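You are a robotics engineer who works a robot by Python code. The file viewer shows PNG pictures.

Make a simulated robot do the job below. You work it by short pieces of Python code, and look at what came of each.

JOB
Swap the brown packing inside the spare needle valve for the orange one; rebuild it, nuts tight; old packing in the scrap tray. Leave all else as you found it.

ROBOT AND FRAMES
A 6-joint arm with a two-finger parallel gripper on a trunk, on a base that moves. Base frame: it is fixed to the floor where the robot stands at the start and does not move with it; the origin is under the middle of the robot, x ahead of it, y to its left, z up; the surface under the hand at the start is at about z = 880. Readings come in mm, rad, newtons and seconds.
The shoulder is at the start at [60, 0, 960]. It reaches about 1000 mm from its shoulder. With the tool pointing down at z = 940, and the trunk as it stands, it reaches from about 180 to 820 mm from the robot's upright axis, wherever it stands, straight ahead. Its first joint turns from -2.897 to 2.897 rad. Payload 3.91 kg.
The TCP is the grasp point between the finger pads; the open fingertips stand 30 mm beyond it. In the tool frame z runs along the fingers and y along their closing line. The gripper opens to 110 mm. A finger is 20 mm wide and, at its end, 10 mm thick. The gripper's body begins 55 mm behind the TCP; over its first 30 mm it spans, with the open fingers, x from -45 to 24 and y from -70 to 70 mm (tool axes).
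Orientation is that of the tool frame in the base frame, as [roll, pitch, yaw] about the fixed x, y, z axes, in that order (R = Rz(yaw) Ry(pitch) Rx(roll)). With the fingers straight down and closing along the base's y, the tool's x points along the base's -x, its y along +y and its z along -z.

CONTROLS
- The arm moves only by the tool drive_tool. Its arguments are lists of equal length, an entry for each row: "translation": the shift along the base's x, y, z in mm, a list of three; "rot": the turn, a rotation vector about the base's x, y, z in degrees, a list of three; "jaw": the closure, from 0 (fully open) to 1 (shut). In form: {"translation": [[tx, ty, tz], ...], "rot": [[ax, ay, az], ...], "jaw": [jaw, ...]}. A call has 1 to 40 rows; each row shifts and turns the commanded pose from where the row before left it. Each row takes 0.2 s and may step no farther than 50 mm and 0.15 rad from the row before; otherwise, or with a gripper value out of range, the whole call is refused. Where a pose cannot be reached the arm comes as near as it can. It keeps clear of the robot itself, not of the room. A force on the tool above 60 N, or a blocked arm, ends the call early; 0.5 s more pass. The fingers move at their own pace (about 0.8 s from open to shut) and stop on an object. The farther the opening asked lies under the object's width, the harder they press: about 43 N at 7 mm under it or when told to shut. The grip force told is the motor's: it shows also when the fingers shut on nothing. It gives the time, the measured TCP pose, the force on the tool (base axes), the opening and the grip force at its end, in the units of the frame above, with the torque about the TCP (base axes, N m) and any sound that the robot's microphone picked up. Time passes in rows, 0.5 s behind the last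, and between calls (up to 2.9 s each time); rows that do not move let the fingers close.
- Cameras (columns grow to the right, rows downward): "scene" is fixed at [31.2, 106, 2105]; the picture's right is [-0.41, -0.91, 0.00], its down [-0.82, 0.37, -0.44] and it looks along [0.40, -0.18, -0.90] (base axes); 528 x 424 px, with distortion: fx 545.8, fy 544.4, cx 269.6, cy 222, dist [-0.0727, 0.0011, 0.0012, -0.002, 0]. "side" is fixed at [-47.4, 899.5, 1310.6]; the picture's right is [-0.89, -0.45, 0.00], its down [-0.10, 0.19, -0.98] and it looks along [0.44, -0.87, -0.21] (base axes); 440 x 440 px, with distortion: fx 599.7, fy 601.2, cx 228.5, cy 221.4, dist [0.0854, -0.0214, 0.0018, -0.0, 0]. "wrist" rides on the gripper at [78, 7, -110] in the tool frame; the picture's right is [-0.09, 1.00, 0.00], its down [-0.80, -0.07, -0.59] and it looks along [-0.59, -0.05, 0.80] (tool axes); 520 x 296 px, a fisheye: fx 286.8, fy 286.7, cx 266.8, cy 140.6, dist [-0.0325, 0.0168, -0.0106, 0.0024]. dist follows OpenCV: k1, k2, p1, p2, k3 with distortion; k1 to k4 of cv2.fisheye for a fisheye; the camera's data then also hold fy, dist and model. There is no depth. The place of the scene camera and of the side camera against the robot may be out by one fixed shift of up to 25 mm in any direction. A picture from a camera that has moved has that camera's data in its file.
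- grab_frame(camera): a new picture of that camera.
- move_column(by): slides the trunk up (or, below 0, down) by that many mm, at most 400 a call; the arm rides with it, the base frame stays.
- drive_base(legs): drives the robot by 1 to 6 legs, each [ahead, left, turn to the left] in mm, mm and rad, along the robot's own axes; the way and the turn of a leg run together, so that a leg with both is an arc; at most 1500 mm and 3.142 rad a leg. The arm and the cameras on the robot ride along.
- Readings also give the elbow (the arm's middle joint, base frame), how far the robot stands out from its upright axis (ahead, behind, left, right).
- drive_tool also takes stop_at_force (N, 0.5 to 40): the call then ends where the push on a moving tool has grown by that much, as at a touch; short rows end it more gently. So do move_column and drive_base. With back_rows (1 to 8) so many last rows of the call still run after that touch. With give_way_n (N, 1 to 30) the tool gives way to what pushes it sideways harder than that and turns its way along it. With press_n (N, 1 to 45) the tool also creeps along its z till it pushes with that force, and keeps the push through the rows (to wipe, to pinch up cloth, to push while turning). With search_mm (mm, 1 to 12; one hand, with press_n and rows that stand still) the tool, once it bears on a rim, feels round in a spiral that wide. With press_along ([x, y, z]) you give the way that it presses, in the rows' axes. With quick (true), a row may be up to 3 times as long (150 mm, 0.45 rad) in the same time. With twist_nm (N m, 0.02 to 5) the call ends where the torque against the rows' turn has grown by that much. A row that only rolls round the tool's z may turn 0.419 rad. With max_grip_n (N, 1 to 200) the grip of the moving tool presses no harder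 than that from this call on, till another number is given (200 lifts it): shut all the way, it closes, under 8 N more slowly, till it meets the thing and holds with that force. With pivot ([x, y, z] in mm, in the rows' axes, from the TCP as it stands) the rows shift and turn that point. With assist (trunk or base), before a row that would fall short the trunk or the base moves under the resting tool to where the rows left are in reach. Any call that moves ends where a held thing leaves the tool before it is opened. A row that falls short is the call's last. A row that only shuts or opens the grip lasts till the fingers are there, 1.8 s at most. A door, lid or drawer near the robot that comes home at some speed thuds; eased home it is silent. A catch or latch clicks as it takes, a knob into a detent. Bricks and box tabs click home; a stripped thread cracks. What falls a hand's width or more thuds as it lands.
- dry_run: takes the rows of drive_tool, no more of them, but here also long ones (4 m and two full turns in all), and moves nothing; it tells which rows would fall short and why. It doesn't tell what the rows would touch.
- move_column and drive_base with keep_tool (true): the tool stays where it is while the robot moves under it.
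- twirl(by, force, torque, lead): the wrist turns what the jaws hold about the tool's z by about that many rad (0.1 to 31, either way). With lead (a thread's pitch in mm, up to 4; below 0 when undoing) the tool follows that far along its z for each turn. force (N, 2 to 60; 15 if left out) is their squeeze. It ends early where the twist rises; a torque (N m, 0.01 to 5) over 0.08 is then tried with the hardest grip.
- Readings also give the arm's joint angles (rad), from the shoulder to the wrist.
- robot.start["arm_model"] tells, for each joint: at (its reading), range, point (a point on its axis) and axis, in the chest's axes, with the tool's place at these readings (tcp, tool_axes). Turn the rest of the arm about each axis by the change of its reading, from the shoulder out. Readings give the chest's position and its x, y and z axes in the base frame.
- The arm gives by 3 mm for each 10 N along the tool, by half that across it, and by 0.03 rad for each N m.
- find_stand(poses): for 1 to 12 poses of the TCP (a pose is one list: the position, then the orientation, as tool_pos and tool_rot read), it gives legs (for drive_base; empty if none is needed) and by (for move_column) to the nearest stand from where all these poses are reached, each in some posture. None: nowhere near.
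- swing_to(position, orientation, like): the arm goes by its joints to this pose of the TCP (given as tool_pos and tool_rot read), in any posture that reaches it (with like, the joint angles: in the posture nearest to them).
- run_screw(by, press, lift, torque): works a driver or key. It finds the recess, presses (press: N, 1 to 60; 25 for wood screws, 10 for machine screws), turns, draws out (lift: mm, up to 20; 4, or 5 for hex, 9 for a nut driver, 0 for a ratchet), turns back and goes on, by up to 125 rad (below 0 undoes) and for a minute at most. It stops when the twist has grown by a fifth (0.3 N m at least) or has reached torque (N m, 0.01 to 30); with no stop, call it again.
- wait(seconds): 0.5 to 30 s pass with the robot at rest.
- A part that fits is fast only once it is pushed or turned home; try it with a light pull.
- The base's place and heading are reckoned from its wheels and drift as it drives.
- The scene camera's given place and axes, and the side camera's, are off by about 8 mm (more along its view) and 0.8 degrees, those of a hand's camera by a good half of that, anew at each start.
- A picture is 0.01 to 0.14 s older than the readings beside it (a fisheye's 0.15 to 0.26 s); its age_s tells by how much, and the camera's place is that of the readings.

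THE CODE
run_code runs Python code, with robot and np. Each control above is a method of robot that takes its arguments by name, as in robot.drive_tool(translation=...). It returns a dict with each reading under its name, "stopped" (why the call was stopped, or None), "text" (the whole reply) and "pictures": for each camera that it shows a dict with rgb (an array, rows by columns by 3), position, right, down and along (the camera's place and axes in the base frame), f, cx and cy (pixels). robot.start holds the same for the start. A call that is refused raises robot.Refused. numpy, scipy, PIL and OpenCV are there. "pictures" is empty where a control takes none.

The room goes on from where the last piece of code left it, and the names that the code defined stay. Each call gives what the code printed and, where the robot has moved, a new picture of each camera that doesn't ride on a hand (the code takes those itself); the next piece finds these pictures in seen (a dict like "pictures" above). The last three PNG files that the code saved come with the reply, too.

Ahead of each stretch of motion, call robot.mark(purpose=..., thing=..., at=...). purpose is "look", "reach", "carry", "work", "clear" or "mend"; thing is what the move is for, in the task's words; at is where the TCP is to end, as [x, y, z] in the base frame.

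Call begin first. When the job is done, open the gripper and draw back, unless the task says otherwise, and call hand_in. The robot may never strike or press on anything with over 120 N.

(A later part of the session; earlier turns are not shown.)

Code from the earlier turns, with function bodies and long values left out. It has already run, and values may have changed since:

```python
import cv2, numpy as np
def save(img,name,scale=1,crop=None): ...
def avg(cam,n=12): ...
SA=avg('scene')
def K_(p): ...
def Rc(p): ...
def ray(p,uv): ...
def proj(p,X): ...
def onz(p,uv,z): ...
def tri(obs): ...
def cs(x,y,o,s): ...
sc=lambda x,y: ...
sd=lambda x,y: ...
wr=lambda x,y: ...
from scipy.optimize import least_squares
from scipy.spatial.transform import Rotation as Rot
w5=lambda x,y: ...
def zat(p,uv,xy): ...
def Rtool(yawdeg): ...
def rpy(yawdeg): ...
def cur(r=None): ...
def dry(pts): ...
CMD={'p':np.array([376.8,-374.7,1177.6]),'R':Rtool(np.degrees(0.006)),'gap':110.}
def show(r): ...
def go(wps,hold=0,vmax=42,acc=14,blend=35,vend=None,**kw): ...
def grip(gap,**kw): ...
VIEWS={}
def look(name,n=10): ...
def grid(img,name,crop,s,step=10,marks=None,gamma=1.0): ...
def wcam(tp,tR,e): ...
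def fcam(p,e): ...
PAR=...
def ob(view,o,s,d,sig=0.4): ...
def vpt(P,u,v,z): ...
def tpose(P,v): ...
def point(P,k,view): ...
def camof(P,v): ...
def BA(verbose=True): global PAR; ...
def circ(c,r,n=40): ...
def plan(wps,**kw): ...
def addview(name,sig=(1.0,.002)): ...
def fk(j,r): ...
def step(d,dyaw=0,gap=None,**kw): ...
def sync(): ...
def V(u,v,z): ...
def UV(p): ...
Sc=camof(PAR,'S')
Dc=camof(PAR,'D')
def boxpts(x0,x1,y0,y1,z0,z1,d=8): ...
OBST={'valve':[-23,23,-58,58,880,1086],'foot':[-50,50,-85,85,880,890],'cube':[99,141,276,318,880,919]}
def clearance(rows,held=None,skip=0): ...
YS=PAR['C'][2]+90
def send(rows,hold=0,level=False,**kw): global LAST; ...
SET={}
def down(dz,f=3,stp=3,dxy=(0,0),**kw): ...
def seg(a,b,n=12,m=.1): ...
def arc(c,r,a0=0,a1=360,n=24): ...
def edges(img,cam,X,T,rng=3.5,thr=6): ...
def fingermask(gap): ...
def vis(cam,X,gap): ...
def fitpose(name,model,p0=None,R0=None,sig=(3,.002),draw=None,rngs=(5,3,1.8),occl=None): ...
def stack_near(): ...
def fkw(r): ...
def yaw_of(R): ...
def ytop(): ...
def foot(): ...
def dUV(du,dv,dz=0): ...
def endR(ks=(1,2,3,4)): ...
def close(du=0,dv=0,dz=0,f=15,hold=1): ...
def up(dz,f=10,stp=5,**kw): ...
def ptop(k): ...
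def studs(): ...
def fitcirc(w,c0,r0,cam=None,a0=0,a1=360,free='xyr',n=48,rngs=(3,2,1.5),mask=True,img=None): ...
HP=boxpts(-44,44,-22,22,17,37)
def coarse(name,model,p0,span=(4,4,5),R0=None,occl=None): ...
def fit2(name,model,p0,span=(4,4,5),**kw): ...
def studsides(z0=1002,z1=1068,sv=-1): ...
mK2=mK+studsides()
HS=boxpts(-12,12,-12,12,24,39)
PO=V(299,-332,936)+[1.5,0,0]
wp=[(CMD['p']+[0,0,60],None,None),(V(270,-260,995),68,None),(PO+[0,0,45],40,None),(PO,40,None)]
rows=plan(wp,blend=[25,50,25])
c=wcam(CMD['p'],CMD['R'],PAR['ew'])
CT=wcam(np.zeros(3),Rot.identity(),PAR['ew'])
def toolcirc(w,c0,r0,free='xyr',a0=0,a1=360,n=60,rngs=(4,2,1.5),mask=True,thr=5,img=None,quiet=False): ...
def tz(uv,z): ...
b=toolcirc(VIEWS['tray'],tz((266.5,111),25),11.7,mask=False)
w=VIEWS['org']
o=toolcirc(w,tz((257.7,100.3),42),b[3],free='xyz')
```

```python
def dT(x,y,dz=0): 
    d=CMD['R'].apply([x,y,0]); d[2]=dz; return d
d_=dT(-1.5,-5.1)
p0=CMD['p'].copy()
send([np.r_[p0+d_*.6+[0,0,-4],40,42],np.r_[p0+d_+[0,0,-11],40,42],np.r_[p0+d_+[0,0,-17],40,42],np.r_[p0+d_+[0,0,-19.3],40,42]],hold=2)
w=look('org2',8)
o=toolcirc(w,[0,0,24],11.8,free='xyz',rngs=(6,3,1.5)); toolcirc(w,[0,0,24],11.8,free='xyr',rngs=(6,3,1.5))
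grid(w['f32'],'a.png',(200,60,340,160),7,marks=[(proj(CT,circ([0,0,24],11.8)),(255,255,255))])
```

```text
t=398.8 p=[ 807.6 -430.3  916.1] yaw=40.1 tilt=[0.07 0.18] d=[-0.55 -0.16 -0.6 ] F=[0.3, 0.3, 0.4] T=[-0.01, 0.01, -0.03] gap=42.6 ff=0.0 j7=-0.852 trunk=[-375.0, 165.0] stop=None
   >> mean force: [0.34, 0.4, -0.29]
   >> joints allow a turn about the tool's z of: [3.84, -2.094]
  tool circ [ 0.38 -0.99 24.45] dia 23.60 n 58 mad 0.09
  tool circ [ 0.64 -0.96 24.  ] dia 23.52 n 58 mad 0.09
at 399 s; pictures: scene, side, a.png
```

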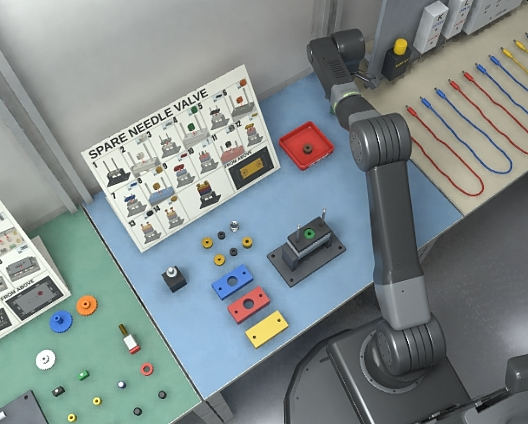

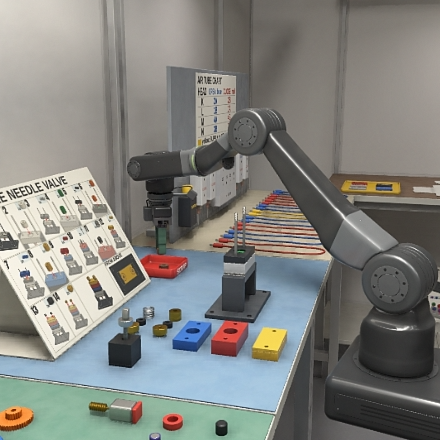

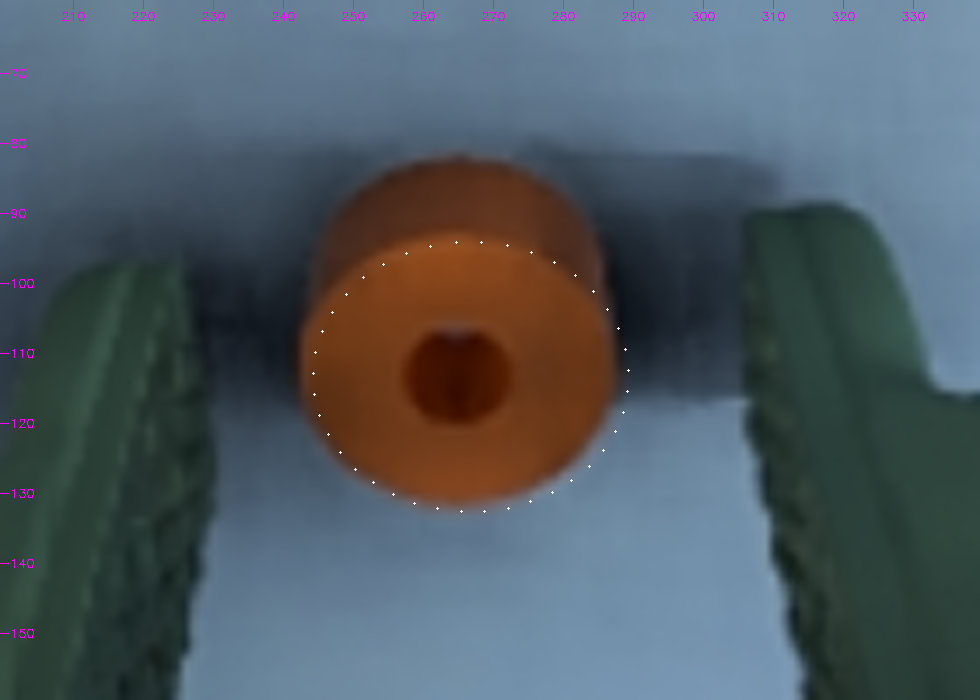

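```python
r=close(f=18,hold=1)
w=look('org_g',6); og=toolcirc(w,[0.4,0,24.4],11.8,free='xyz',mask=False)
BIAS=np.array([-1.0,-1.0,-1.5])
PB=V(0,0,1047)-BIAS
wp=[(CMD['p']+[0,0,60],40,None),(V(220,-230,1080),55,None),(V(70,-45,1150),YS,None),(PB+[0,0,95],YS,None),(PB,YS,None)]
rows=plan(wp,blend=[25,60,40,25],acc=12); clearance(rows,held=HS); print(UV(rows[-8:,:3]))
if 22<r['finger_gap']<25:
    robot.mark(purpose='carry',thing='orange packing',at=list(V(0,0,1031)))
    go(wp,blend=[25,60,40,25],acc=12,hold=2)
    w=look('org_h',12)
    fit2('org_h',mK2,CMD['p']+BIAS,draw=('a.png',(190,0,350,180),6))
    og=toolcirc(w,og[:3],11.8,free='xy',mask=False)
    grid(avg('side',4)['f32'],'c.png',(215,205,265,265),15,step=5,gamma=.8)
```

```text
t=400.6 p=[ 807.8 -430.6  915.9] yaw=40.1 tilt=[-0.19  0.41] d=[-0.35 -0.46 -0.8 ] F=[-0.9, -0.2, 0.0] T=[-0.03, -0.02, -0.04] gap=22.8 ff=16.1 j7=-0.852 trunk=[-375.0, 165.0] stop=None
   >> mean force: [-0.15, -0.06, 0.0]
   >> joints allow a turn about the tool's z of: [3.84, -2.094]
  tool circ [ 0.   -0.15 24.6 ] dia 23.60 n 57 mad 0.12
  clr ('body', 'valve') [314, 314, 309, 285, 259, 233, 208, 185, 163, 142, 124, 110, 103, 103, 108, 115, 116, 108, 70, 40, 23, 17]
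  clr ('body', 'panel') [22, 22, 26, 50, 76, 103, 129, 155, 180, 205, 231, 258, 285, 309, 330, 355, 391, 429, 437, 437, 437, 437]
  clr ('body', 'wall') [16, 16, 19, 34, 51, 67, 84, 101, 118, 135, 153, 172, 191, 211, 232, 256, 288, 321, 328, 328, 328, 328]
  clr ('fing', 'valve') [366, 366, 361, 335, 306, 277, 249, 221, 194, 167, 142, 118, 96, 73, 55, 41, 23, 14, 0, 0, 0, 0]
[[  91.99  -72.11 1139.74]
 [  71.94  -50.02 1146.5 ]
 [  41.32  -25.98 1147.23]
 [   8.27   -3.94 1139.77]
 [   1.18    0.77 1101.24]
 [   1.18    0.77 1071.94]
 [   1.18    0.77 1054.36]
 [   1.18    0.77 1048.5 ]]
rows 22
t=406.1 p=[ 443.6 -161.9 1048.7] yaw=101.8 tilt=[-0.36  0.16] d=[0.96 0.46 0.2 ] F=[-0.2, 0.1, 1.0] T=[0.03, 0.0, -0.02] gap=22.8 ff=15.3 j7=-1.258 trunk=[-375.0, 165.0] stop=None
   >> mean force: [-0.02, -0.13, 0.13]
   >> joints allow a turn about the tool's z of: [4.189, -1.745]
org_h est [ 441.56 -162.97 1047.84] uv [  -0.01    0.4  1047.84] +- [0.1  0.13 0.27] est-cmd [-1.09 -0.61 -0.66] yaw 101.85 tilt [-0.47  0.42] n 71 mad 0.24
  tool circ [-0.1  -0.05 24.6 ] dia 23.60 n 55 mad 0.18
at 406 s; pictures: scene, side, a.png, c.png
```

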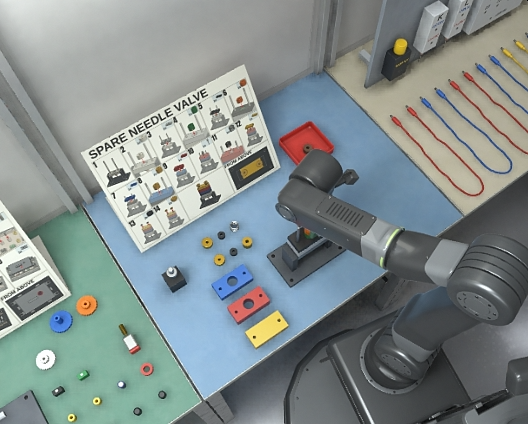

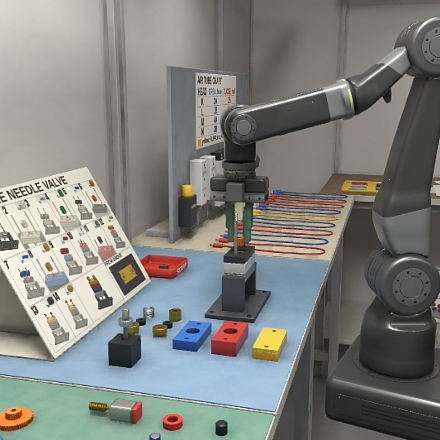

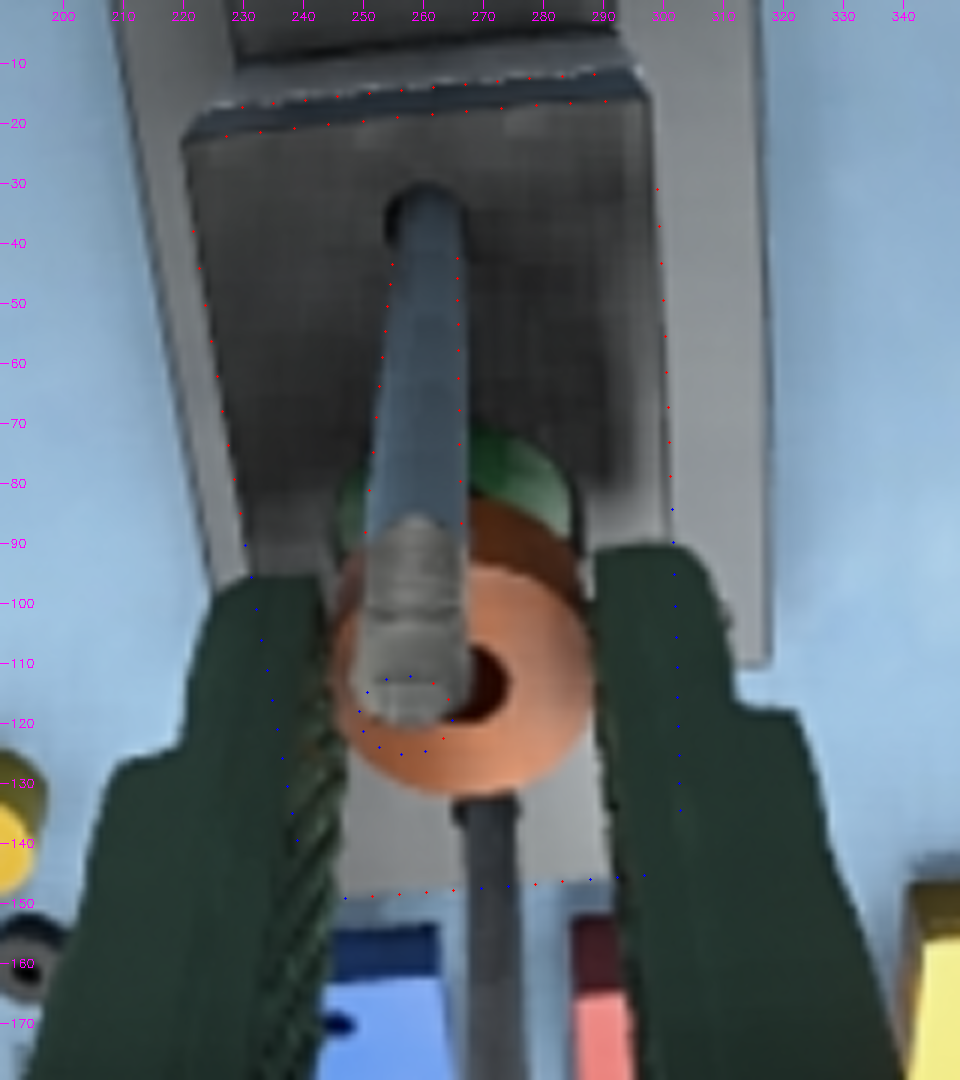

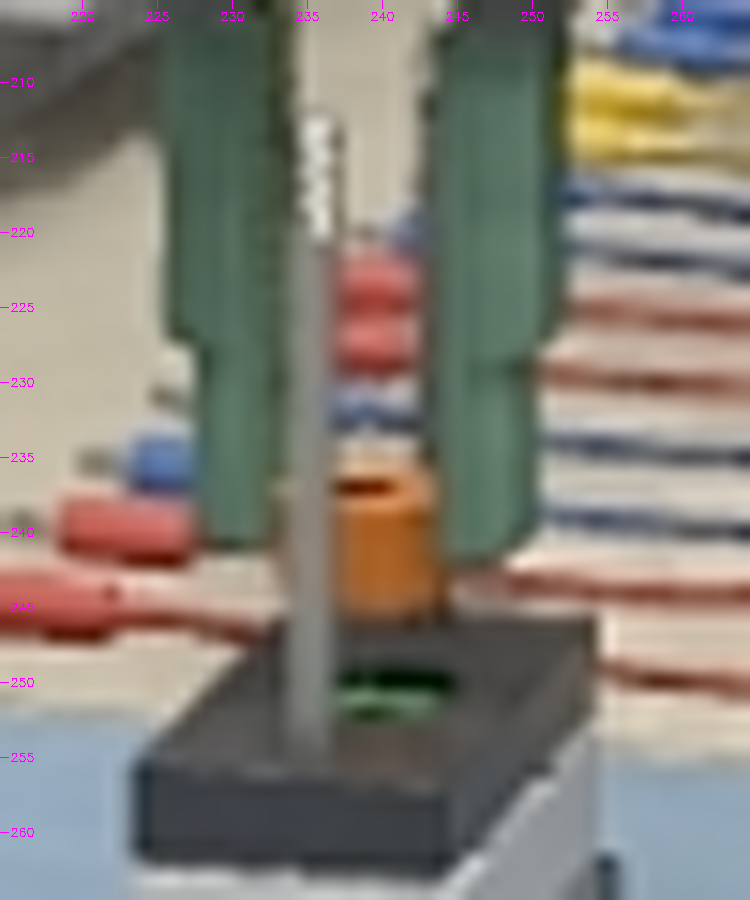

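```python
w=VIEWS['org_h']; tp,tR=w['est']
bc=tR.inv().apply(V(0,0,996.8)-tp); print(bc)
def arcs_fit(w,c0,r0,ranges,free='xy',rngs=(2.5,1.5,1.2),thr=4,img=None):
    x=np.r_[c0,r0].astype(float); idx=['xyzr'.index(k) for k in free]
    mk=lambda x:[np.vstack([arc(x[:3],x[3],a,b,max(4,int((b-a)/4)))[i] for a,b in ranges]) for i in(0,1)]
    for rg in rngs:
        X,T=mk(x); q,nr,ok=edges(w['f32'] if img is None else img,CT,X,T,rg,thr)
        def res(y):
            z=x.copy(); z[idx]=y; return ((proj(CT,mk(z)[0][ok])-q[ok])*nr[ok]).sum(1)/.35
        f=least_squares(res,x[idx],loss='cauchy'); x[idx]=f.x
    print('  arcs',x[:3],'dia %.2f'%(2*x[3]),'n',ok.sum(),'/',len(ok),'mad %.2f'%(np.median(np.abs(f.fun))*.35)); return x
b1=arcs_fit(w,bc,12.6,[(10,100),(-100,-62)],free='xyr')
wb=VIEWS['brown_up']; bcb=wb['est'][1].inv().apply(V(0,0,996.8)-wb['est'][0]); print(bcb); arcs_fit(wb,bcb,12.6,[(10,125),(-125,-62)],free='xyr')
grid(w['f32'],'a.png',(235,60,300,140),13,step=5,gamma=.6,marks=[(proj(CT,circ(b1[:3],b1[3])),(255,0,0)),(proj(CT,circ([og[0],og[1],bc[2]],11.8)),(255,255,0))])
```

```text
[ 0.85 -0.34 51.04]
  arcs [ 0.72 -0.48 51.04] dia 25.53 n 24 / 31 mad 0.18
[ 2.21  0.37 63.24]
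  arcs [ 2.15  0.4  63.24] dia 25.59 n 39 / 43 mad 0.17
at 406 s; pictures: a.png
```

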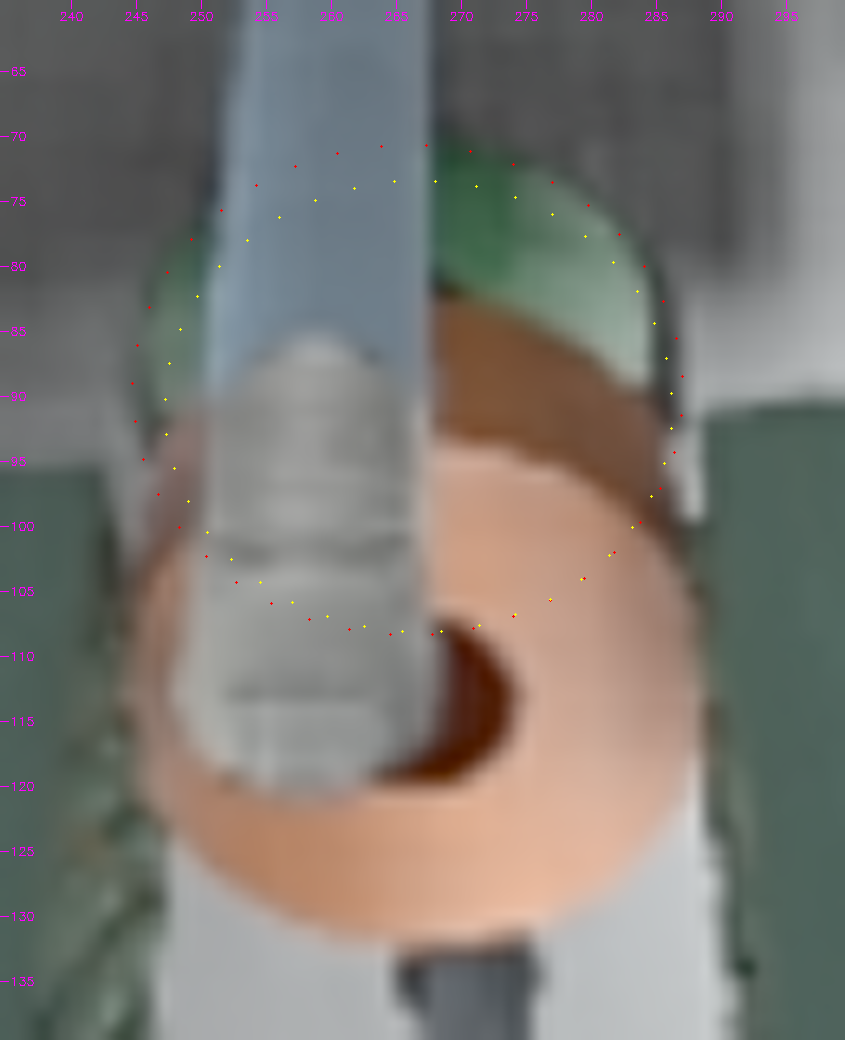

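```python
robot.mark(purpose='carry',thing='orange packing',at=list(V(0,0,1031)))
r=down(20,f=3,stp=2.5,dxy=dUV(0.1,-0.4)[:2],level=(-0.3,0.15))
w=look('org_s',10)
fit2('org_s',mK2,V(0,0,1032),span=(2,3,4),draw=('a.png',(190,0,350,180),6))
toolcirc(w,og[:3],11.8,free='xy',mask=False)
grid(avg('side',4)['f32'],'c.png',(205,195,275,265),13,step=5,gamma=.8)
```

```text
t=408.1 p=[ 443.  -163.2 1034.9] yaw=101.9 tilt=[ 0.14 -0.21] d=[ 0.18 -0.47  6.4 ] F=[0.3, -0.1, 0.4] T=[-0.02, 0.01, 0.02] gap=22.8 ff=14.9 j7=-1.253 trunk=[-375.0, 165.0] stop=stopped in row 7: the force on the tool changed by as much as was asked; the commanded pose now lies on the row's line, as far along as the tool got
   >> joints allow a turn about the tool's z of: [4.189, -1.745]
   >> stopped in row 7: the force on the tool changed by as much as was asked; the commanded pose now lies on the row's line, as far along as the tool got
org_s est [ 442.28 -163.68 1034.2 ] uv [   0.56   -0.44 1034.2 ] +- [0.07 0.11 0.23] est-cmd [-0.55 -0.94 -0.7 ] yaw 101.92 tilt [-0.47 -0.37] n 71 mad 0.26
  tool circ [ 0.02  0.02 24.6 ] dia 23.60 n 47 mad 0.25
at 408 s; pictures: scene, side, a.png, c.png
```

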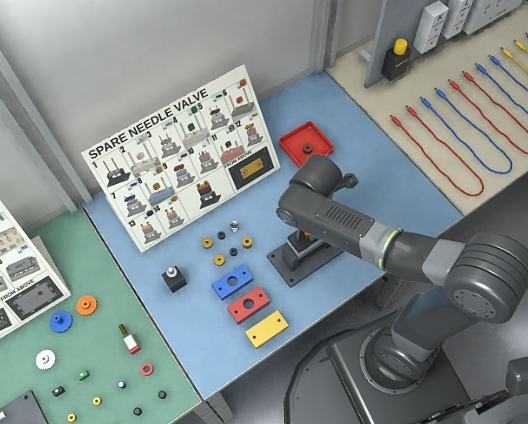

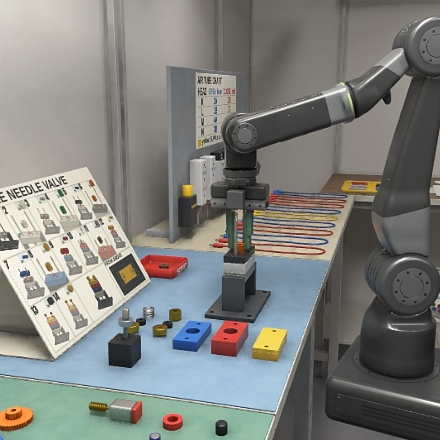

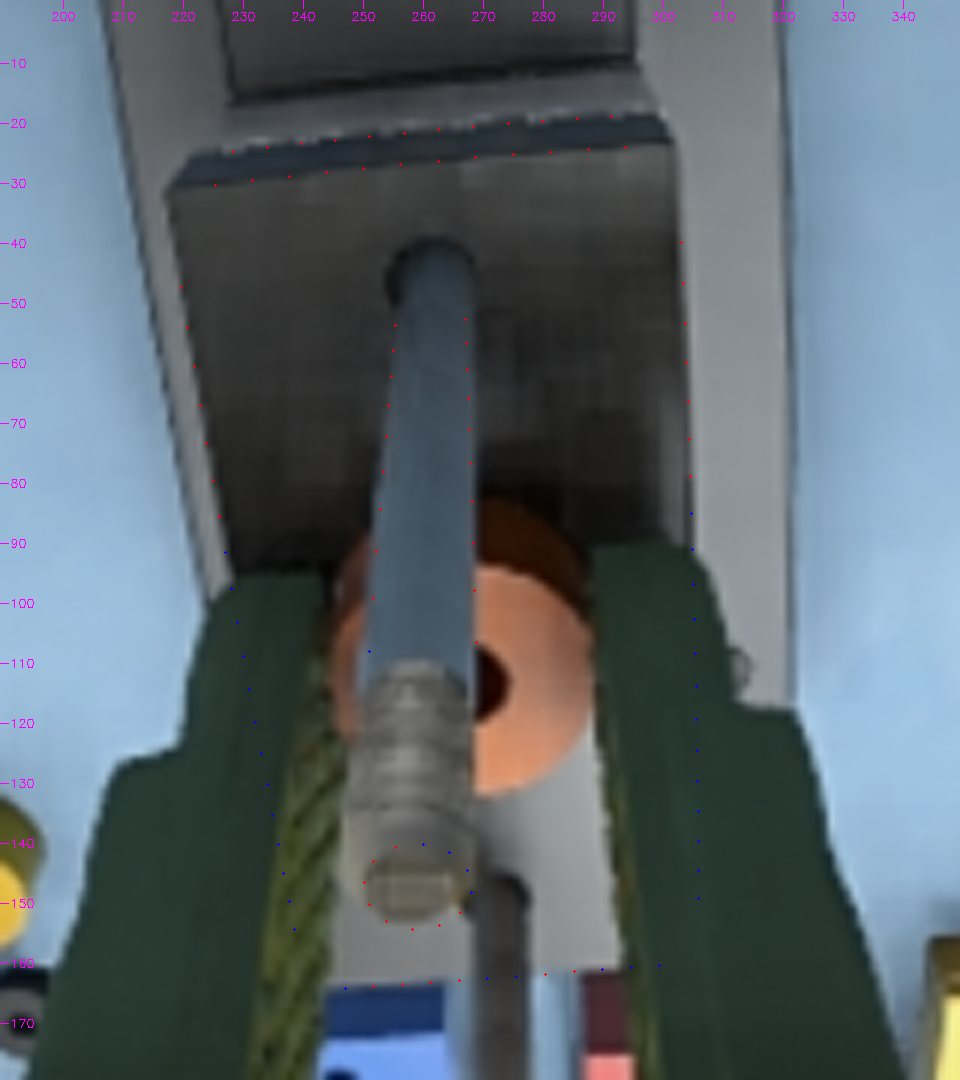

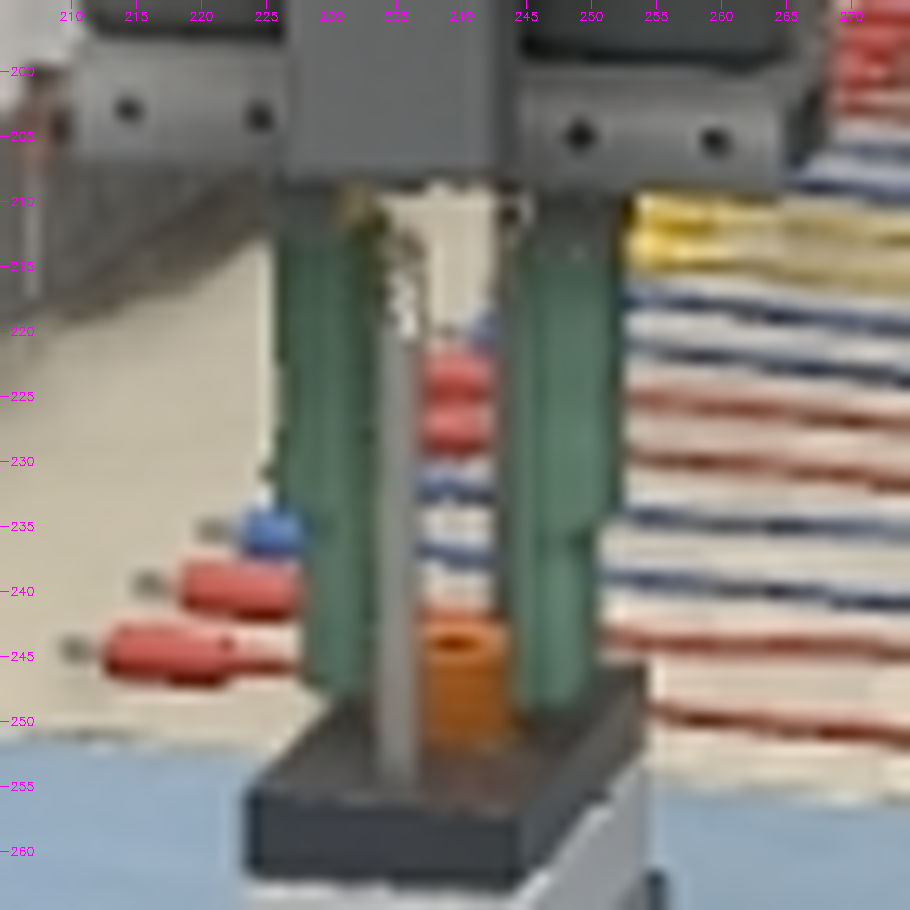

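```python
robot.mark(purpose='work',thing='orange packing',at=list(V(0,0,1031)))
def press(du=0,dv=0,f=4,n=3,hold=5,**kw):
    p0=CMD['p'].copy(); y=yaw_of(CMD['R']); d=dUV(du,dv)
    r=send([np.r_[p0+d*(i+1)/n,y,CMD['gap']] for i in range(n)],hold=hold,press_n=f,**kw)
    CMD['p']=np.r_[(p0+d)[:2],r['tool_pos'][2]]; CMD['R']=Rtool(y); return r
r=press(-0.3,0.6,f=4,n=3,hold=6)
w=look('org_s2',10)
fit2('org_s2',mK2,V(0,0,1032),span=(2,3,4),draw=('a.png',(190,0,350,180),6))
toolcirc(w,og[:3],11.8,free='xy',mask=False)
grid(avg('side',4)['f32'],'c.png',(205,195,275,265),13,step=5,gamma=.8)
```

```text
t=410.1 p=[ 442.2 -161.3 1030.7] yaw=101.9 tilt=[ 0.04 -0.34] d=[-0.21  0.91 -4.2 ] F=[0.0, -0.7, 3.2] T=[-0.02, 0.06, -0.04] gap=22.8 ff=15.2 j7=-1.25 trunk=[-375.0, 165.0] stop=None
   >> mean force: [-0.22, -0.51, 3.59]
   >> joints allow a turn about the tool's z of: [4.189, -1.745]
org_s2 est [ 441.56 -162.5  1030.57] uv [   0.09    0.86 1030.57] +- [0.07 0.1  0.18] est-cmd [-0.85 -0.29 -0.13] yaw 101.91 tilt [-0.62 -0.39] n 66 mad 0.22
  tool circ [-0.02  0.06 24.6 ] dia 23.60 n 47 mad 0.24
at 410 s; pictures: scene, side, a.png, c.png
```

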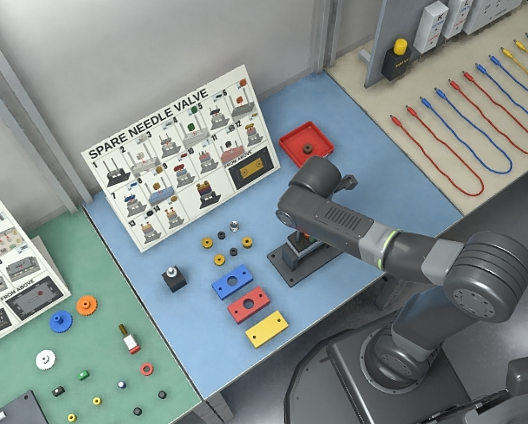

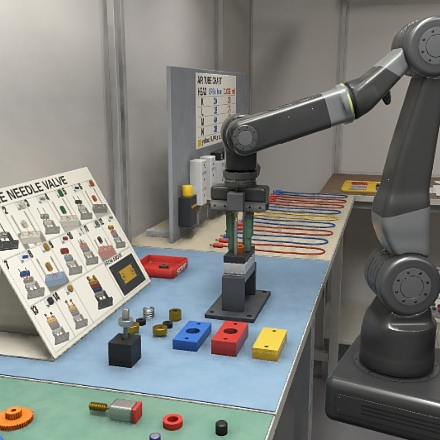

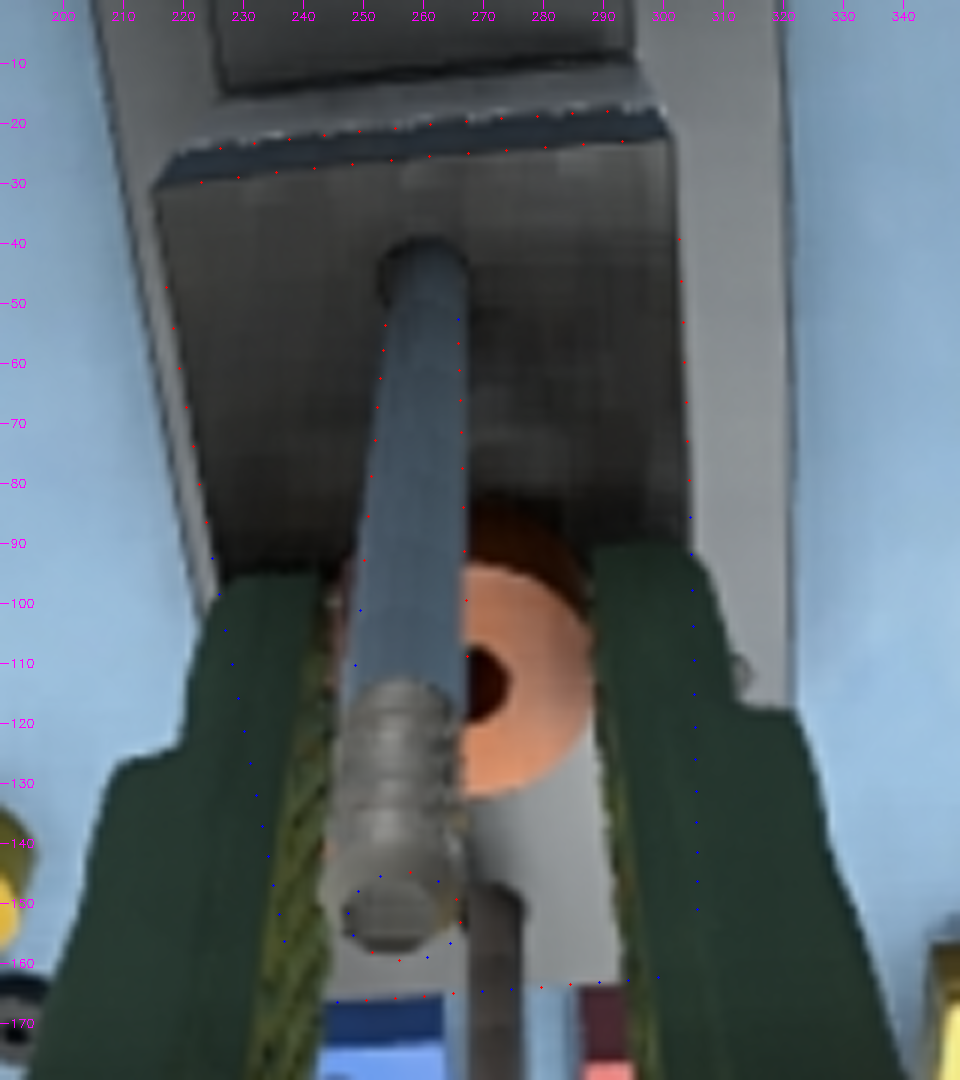

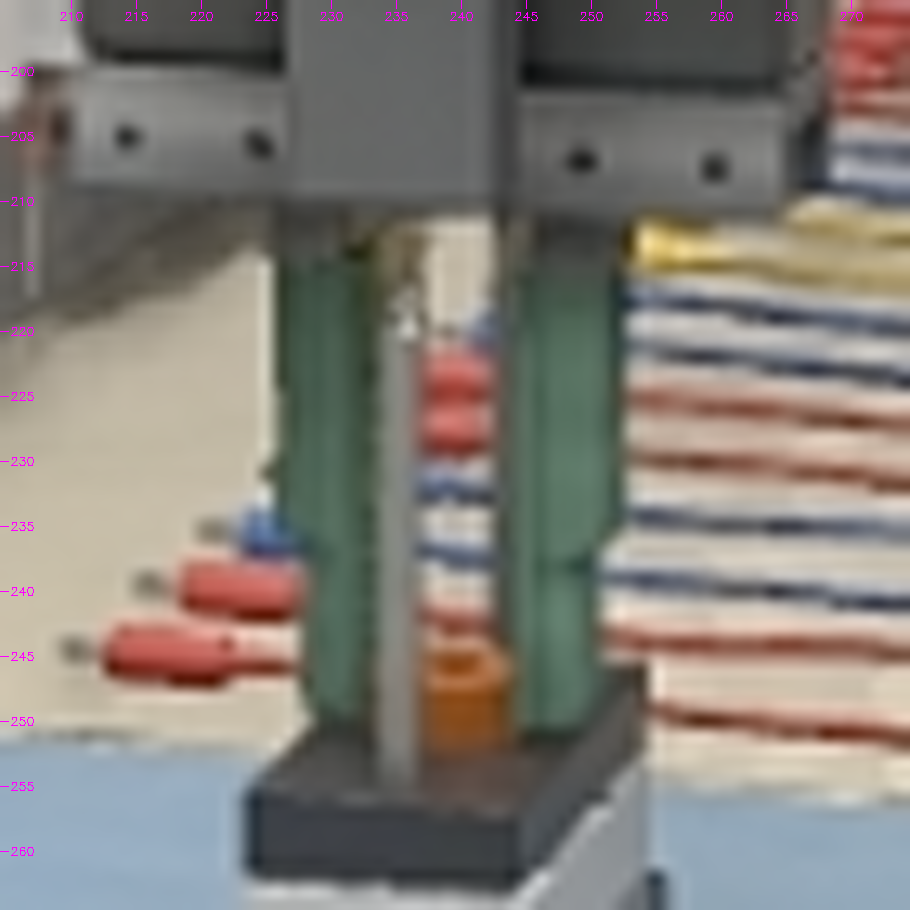

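```python
robot.mark(purpose='clear',thing='orange packing',at=list(V(0,0,1130)))
grip(35)
CMD['p'][2]=1030.0
PBl=SET['blue'][0].copy(); PBl[2]=916.5
wp=[(CMD['p']+[0,0,70],None,35),(CMD['p']+dUV(0,8,125),None,56),(V(32,140,1140),None,None),(PBl+[0,0,100],None,None),(PBl,None,None)]
rows=plan(wp,blend=[20,30,60,50]); clearance(rows); print(rows[:,4])
robot.mark(purpose='reach',thing='blue plate',at=list(PBl))
go(wp,blend=[20,30,60,50],hold=2)
w=look('blue_p',8)
def platefit(w,x0,H,hw=21.7,hl=44.2,bore=None,draw=None,sigt=.004,span=3,holes=True):
    # plate pose in the tool frame: centre of top face (x,y,z) + small rotation
    M=[seg([-hl,s*hw,0],[hl,s*hw,0],24,.04) for s in(1,-1)]+[seg([s*hl,-hw,0],[s*hl,hw,0],14) for s in(1,-1)]+[seg([hl,-hw,H],[hl,hw,H],14)]
    if holes: M+=[arc([s*33.6,0,0],3.85,n=16) for s in(1,-1)]
    if bore: M.append(arc([0,0,0],bore,n=24))
    X0=np.vstack([m[0] for m in M]);T0=np.vstack([m[1] for m in M]); x=np.r_[x0,0,0,0.]
    tf=lambda x:Rot.from_rotvec(x[3:]).apply(X0)+x[:3]
    if span:
        img=cv2.GaussianBlur(w['f32'],(0,0),.7); gx=cv2.Sobel(img,cv2.CV_32F,1,0)/8; gy=cv2.Sobel(img,cv2.CV_32F,0,1)/8
        t=proj(CT,tf(x)+T0*.3)-proj(CT,tf(x)); t/=np.linalg.norm(t,axis=1,keepdims=True); best=(-1,None); X=tf(x)
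        for a in np.arange(-span,span+.1,.5):
          for b in np.arange(-span,span+.1,.5):
            for c_ in np.arange(-span,span+.1,1.):
                p=proj(CT,X+[a,b,c_]); i=np.clip(np.round(p[:,1]).astype(int),0,295); j=np.clip(np.round(p[:,0]).astype(int),0,519)
                sc_=np.sqrt(np.minimum(np.linalg.norm(-gx[i,j]*t[:,1:2]+gy[i,j]*t[:,0:1],axis=1),15)).sum()
                if sc_>best[0]: best=(sc_,[a,b,c_])
        x[:3]+=best[1]
    for rg in (2.5,1.8,1.5):
        q,nr,ok=edges(w['f32'],CT,tf(x),T0,rg,5); ok&=proj(CT,tf(x))[:,1]<190
        f=least_squares(lambda x:np.r_[((proj(CT,tf(x)[ok])-q[ok])*nr[ok]).sum(1)/.35,x[3:5]/sigt,x[5]/.05],x,loss='cauchy',x_scale=[1,1,1,.01,.01,.01]); x=f.x
    print('  plate in tool',x[:3],'rot',np.degrees(x[3:]),'n',ok.sum(),'mad %.2f'%(np.median(np.abs(f.fun[:-3]))*.35))
    if draw: grid(w['f32'],draw,(180,0,360,200),5,marks=[(proj(CT,tf(x)[ok]),(255,255,255))])
    return x
xb0=platefit(VIEWS['blue_up'],[0,0,17.7],18.5,bore=12.7); platefit(VIEWS['blue_set'],[0,0,17.7],18.5,bore=12.7)
xb=platefit(w,[0,0,18.5],18.5,bore=12.7,draw='a.png',span=4)
grid(avg('side',4)['f32'],'c.png',(215,205,265,265),13,step=5,gamma=.8)
```

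```text
t=410.9 p=[ 442.1 -161.3 1028.9] yaw=101.9 tilt=[ 0.04 -0.34] d=[-0.31  0.91 -1.8 ] F=[0.7, -0.2, 0.2] T=[0.01, 0.02, 0.01] gap=34.7 ff=0.1 j7=-1.248 trunk=[-375.0, 165.0] stop=None
   >> mean force: [-0.04, -0.38, 2.05]
   >> joints allow a turn about the tool's z of: [4.189, -1.745]
  clr ('body', 'valve') [8, 29, 64, 102, 120, 116, 112, 105, 95, 60, 29, 23, 23, 23, 23]
  clr ('fing', 'valve') [0, 0, 4, 18, 35, 32, 48, 73, 93, 107, 117, 121, 121, 121, 121]
  clr ('fing', 'red') [169, 183, 208, 236, 237, 220, 205, 182, 150, 114, 77, 39, 11, 9, 9]
  clr ('fing', 'smalls') [151, 168, 193, 225, 233, 222, 213, 191, 159, 123, 86, 48, 19, 13, 13]
  clr ('fing', 'blue') [173, 188, 213, 241, 243, 226, 211, 188, 156, 120, 83, 44, 13, 5, 5]
[35. 35. 56. 56. 56. 56. 56. 56. 56. 56. 56. 56. 56. 56. 56.]
rows 15
t=414.3 p=[440.7  31.6 917.1] yaw=101.9 tilt=[ 0.22 -0.31] d=[-1.24  0.8   0.6 ] F=[0.0, -0.2, -0.3] T=[0.01, -0.01, -0.04] gap=55.9 ff=0.1 j7=-0.846 trunk=[-375.0, 165.0] stop=None
   >> mean force: [0.02, 0.16, -0.29]
   >> joints allow a turn about the tool's z of: [3.84, -2.094]
  plate in tool [-1.02 -0.05 18.45] rot [-0.04 -0.18  0.04] n 142 mad 0.26
  plate in tool [-1.08 -0.06 18.75] rot [-0.   -0.62  0.04] n 145 mad 0.23
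  plate in tool [-0.32 -0.21 21.17] rot [ 0.01 -0.86  0.27] n 146 mad 0.25
at 414 s; pictures: scene, side, a.png, c.png
```

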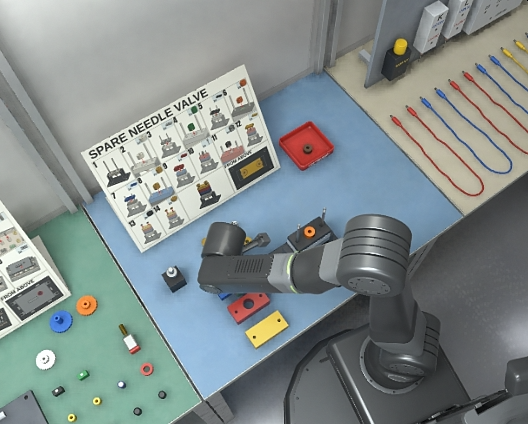

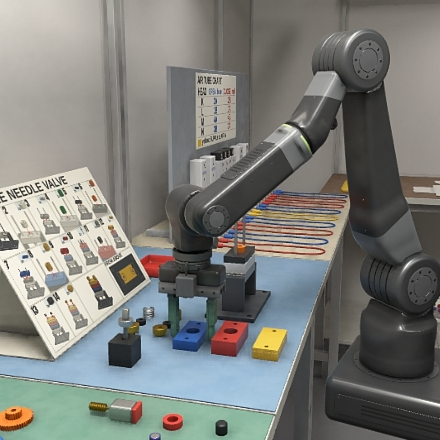

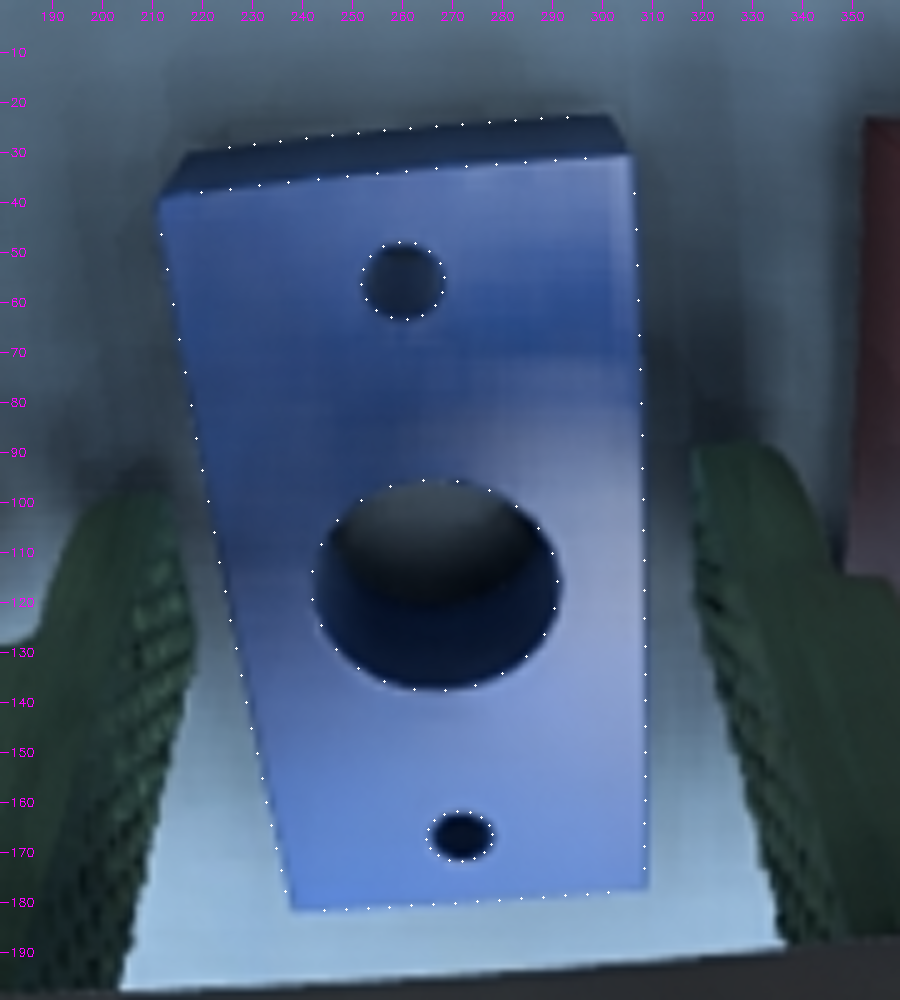

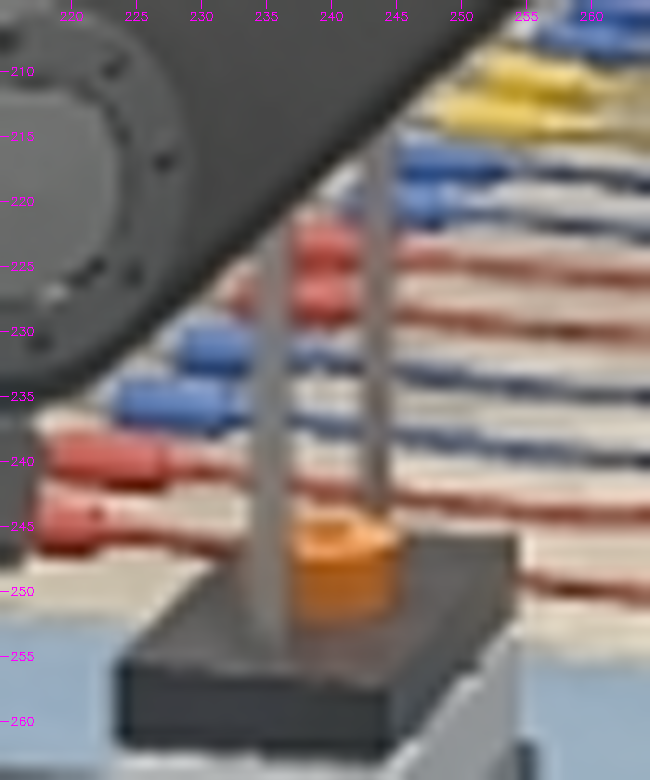

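```python
p=CMD['p']+[0,0,-2.3]
r=send([np.r_[p,YS,56],np.r_[p,YS,0]],hold=1,level=(0.1,-0.25),max_grip_n=30)
w=look('blue_p2',6); xb=platefit(w,[-.3,0,19],18.5,bore=12.7,span=2)
BIAS=np.array([-1.0,-0.8,-0.5])
PH=V(0,0,1127)-BIAS
wp=[(CMD['p']+[0,0,100],None,None),(V(32,140,1155),None,None),(PH+[0,0,30],None,None),(PH,None,None)]
rows=plan(wp,blend=[50,60,16],acc=12); clearance(rows,held=HP); print(UV(rows[-6:,:3]))
robot.mark(purpose='carry',thing='blue plate',at=list(V(0,0,1033)))
go(wp,blend=[50,60,16],acc=12,hold=2)
w=look('blue_h',12); xb=platefit(w,xb[:3],18.5,bore=12.7,span=1)
grid(w['f32'],'a.png',(210,0,320,75),11,step=5)
grid(VIEWS['blue_up']['f32'],'b.png',(210,0,320,75),11,step=5)
DB=avg('side',6)
grid(DB['f32'],'c.png',(215,185,265,235),16,step=5)
```

```text
t=416.4 p=[442.5  31.5 913.9] yaw=102.0 tilt=[0.03 0.01] d=[ 0.56  0.7  -0.3 ] F=[0.4, -0.4, 0.7] T=[-0.06, 0.03, 0.0] gap=43.7 ff=25.1 j7=-0.857 trunk=[-375.0, 165.0] stop=None
   >> mean force: [-0.33, 0.54, 1.16]
   >> joints allow a turn about the tool's z of: [3.84, -2.094]
  plate in tool [-0.1  -0.06 18.68] rot [-0.03 -0.44  0.04] n 144 mad 0.22
  clr ('body', 'valve') [23, 23, 23, 31, 64, 101, 115, 123, 125, 125, 119, 102, 96]
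  clr ('fing', 'valve') [87, 87, 87, 83, 73, 59, 41, 29, 33, 33, 27, 10, 4]
  clr ('fing', 'red') [25, 25, 40, 76, 114, 152, 187, 209, 215, 226, 230, 215, 210]
  clr ('fing', 'smalls') [29, 30, 49, 85, 124, 162, 198, 221, 227, 231, 230, 215, 209]
  clr ('fing', 'blue') [0, 5, 37, 78, 118, 156, 192, 214, 221, 231, 235, 221, 215]
[[  25.07  109.06 1151.75]
 [  16.34   69.23 1156.27]
 [   7.44   29.02 1156.99]
 [   1.57    2.53 1150.73]
 [   1.14    0.58 1133.38]
 [   1.14    0.58 1127.5 ]]
rows 13
t=419.5 p=[ 441.2 -162.7 1127. ] yaw=102.0 tilt=[0.15 0.03] d=[-1.44 -0.14 -0.5 ] F=[0.3, 0.7, -2.5] T=[0.02, 0.0, -0.04] gap=43.7 ff=25.0 j7=-1.253 trunk=[-375.0, 165.0] stop=None
   >> mean force: [0.14, 0.12, -1.5]
   >> joints allow a turn about the tool's z of: [4.189, -1.745]
  plate in tool [-0.06 -0.07 18.38] rot [-0.07 -0.1   0.15] n 142 mad 0.25
at 420 s; pictures: scene, side, a.png, b.png, c.png
```

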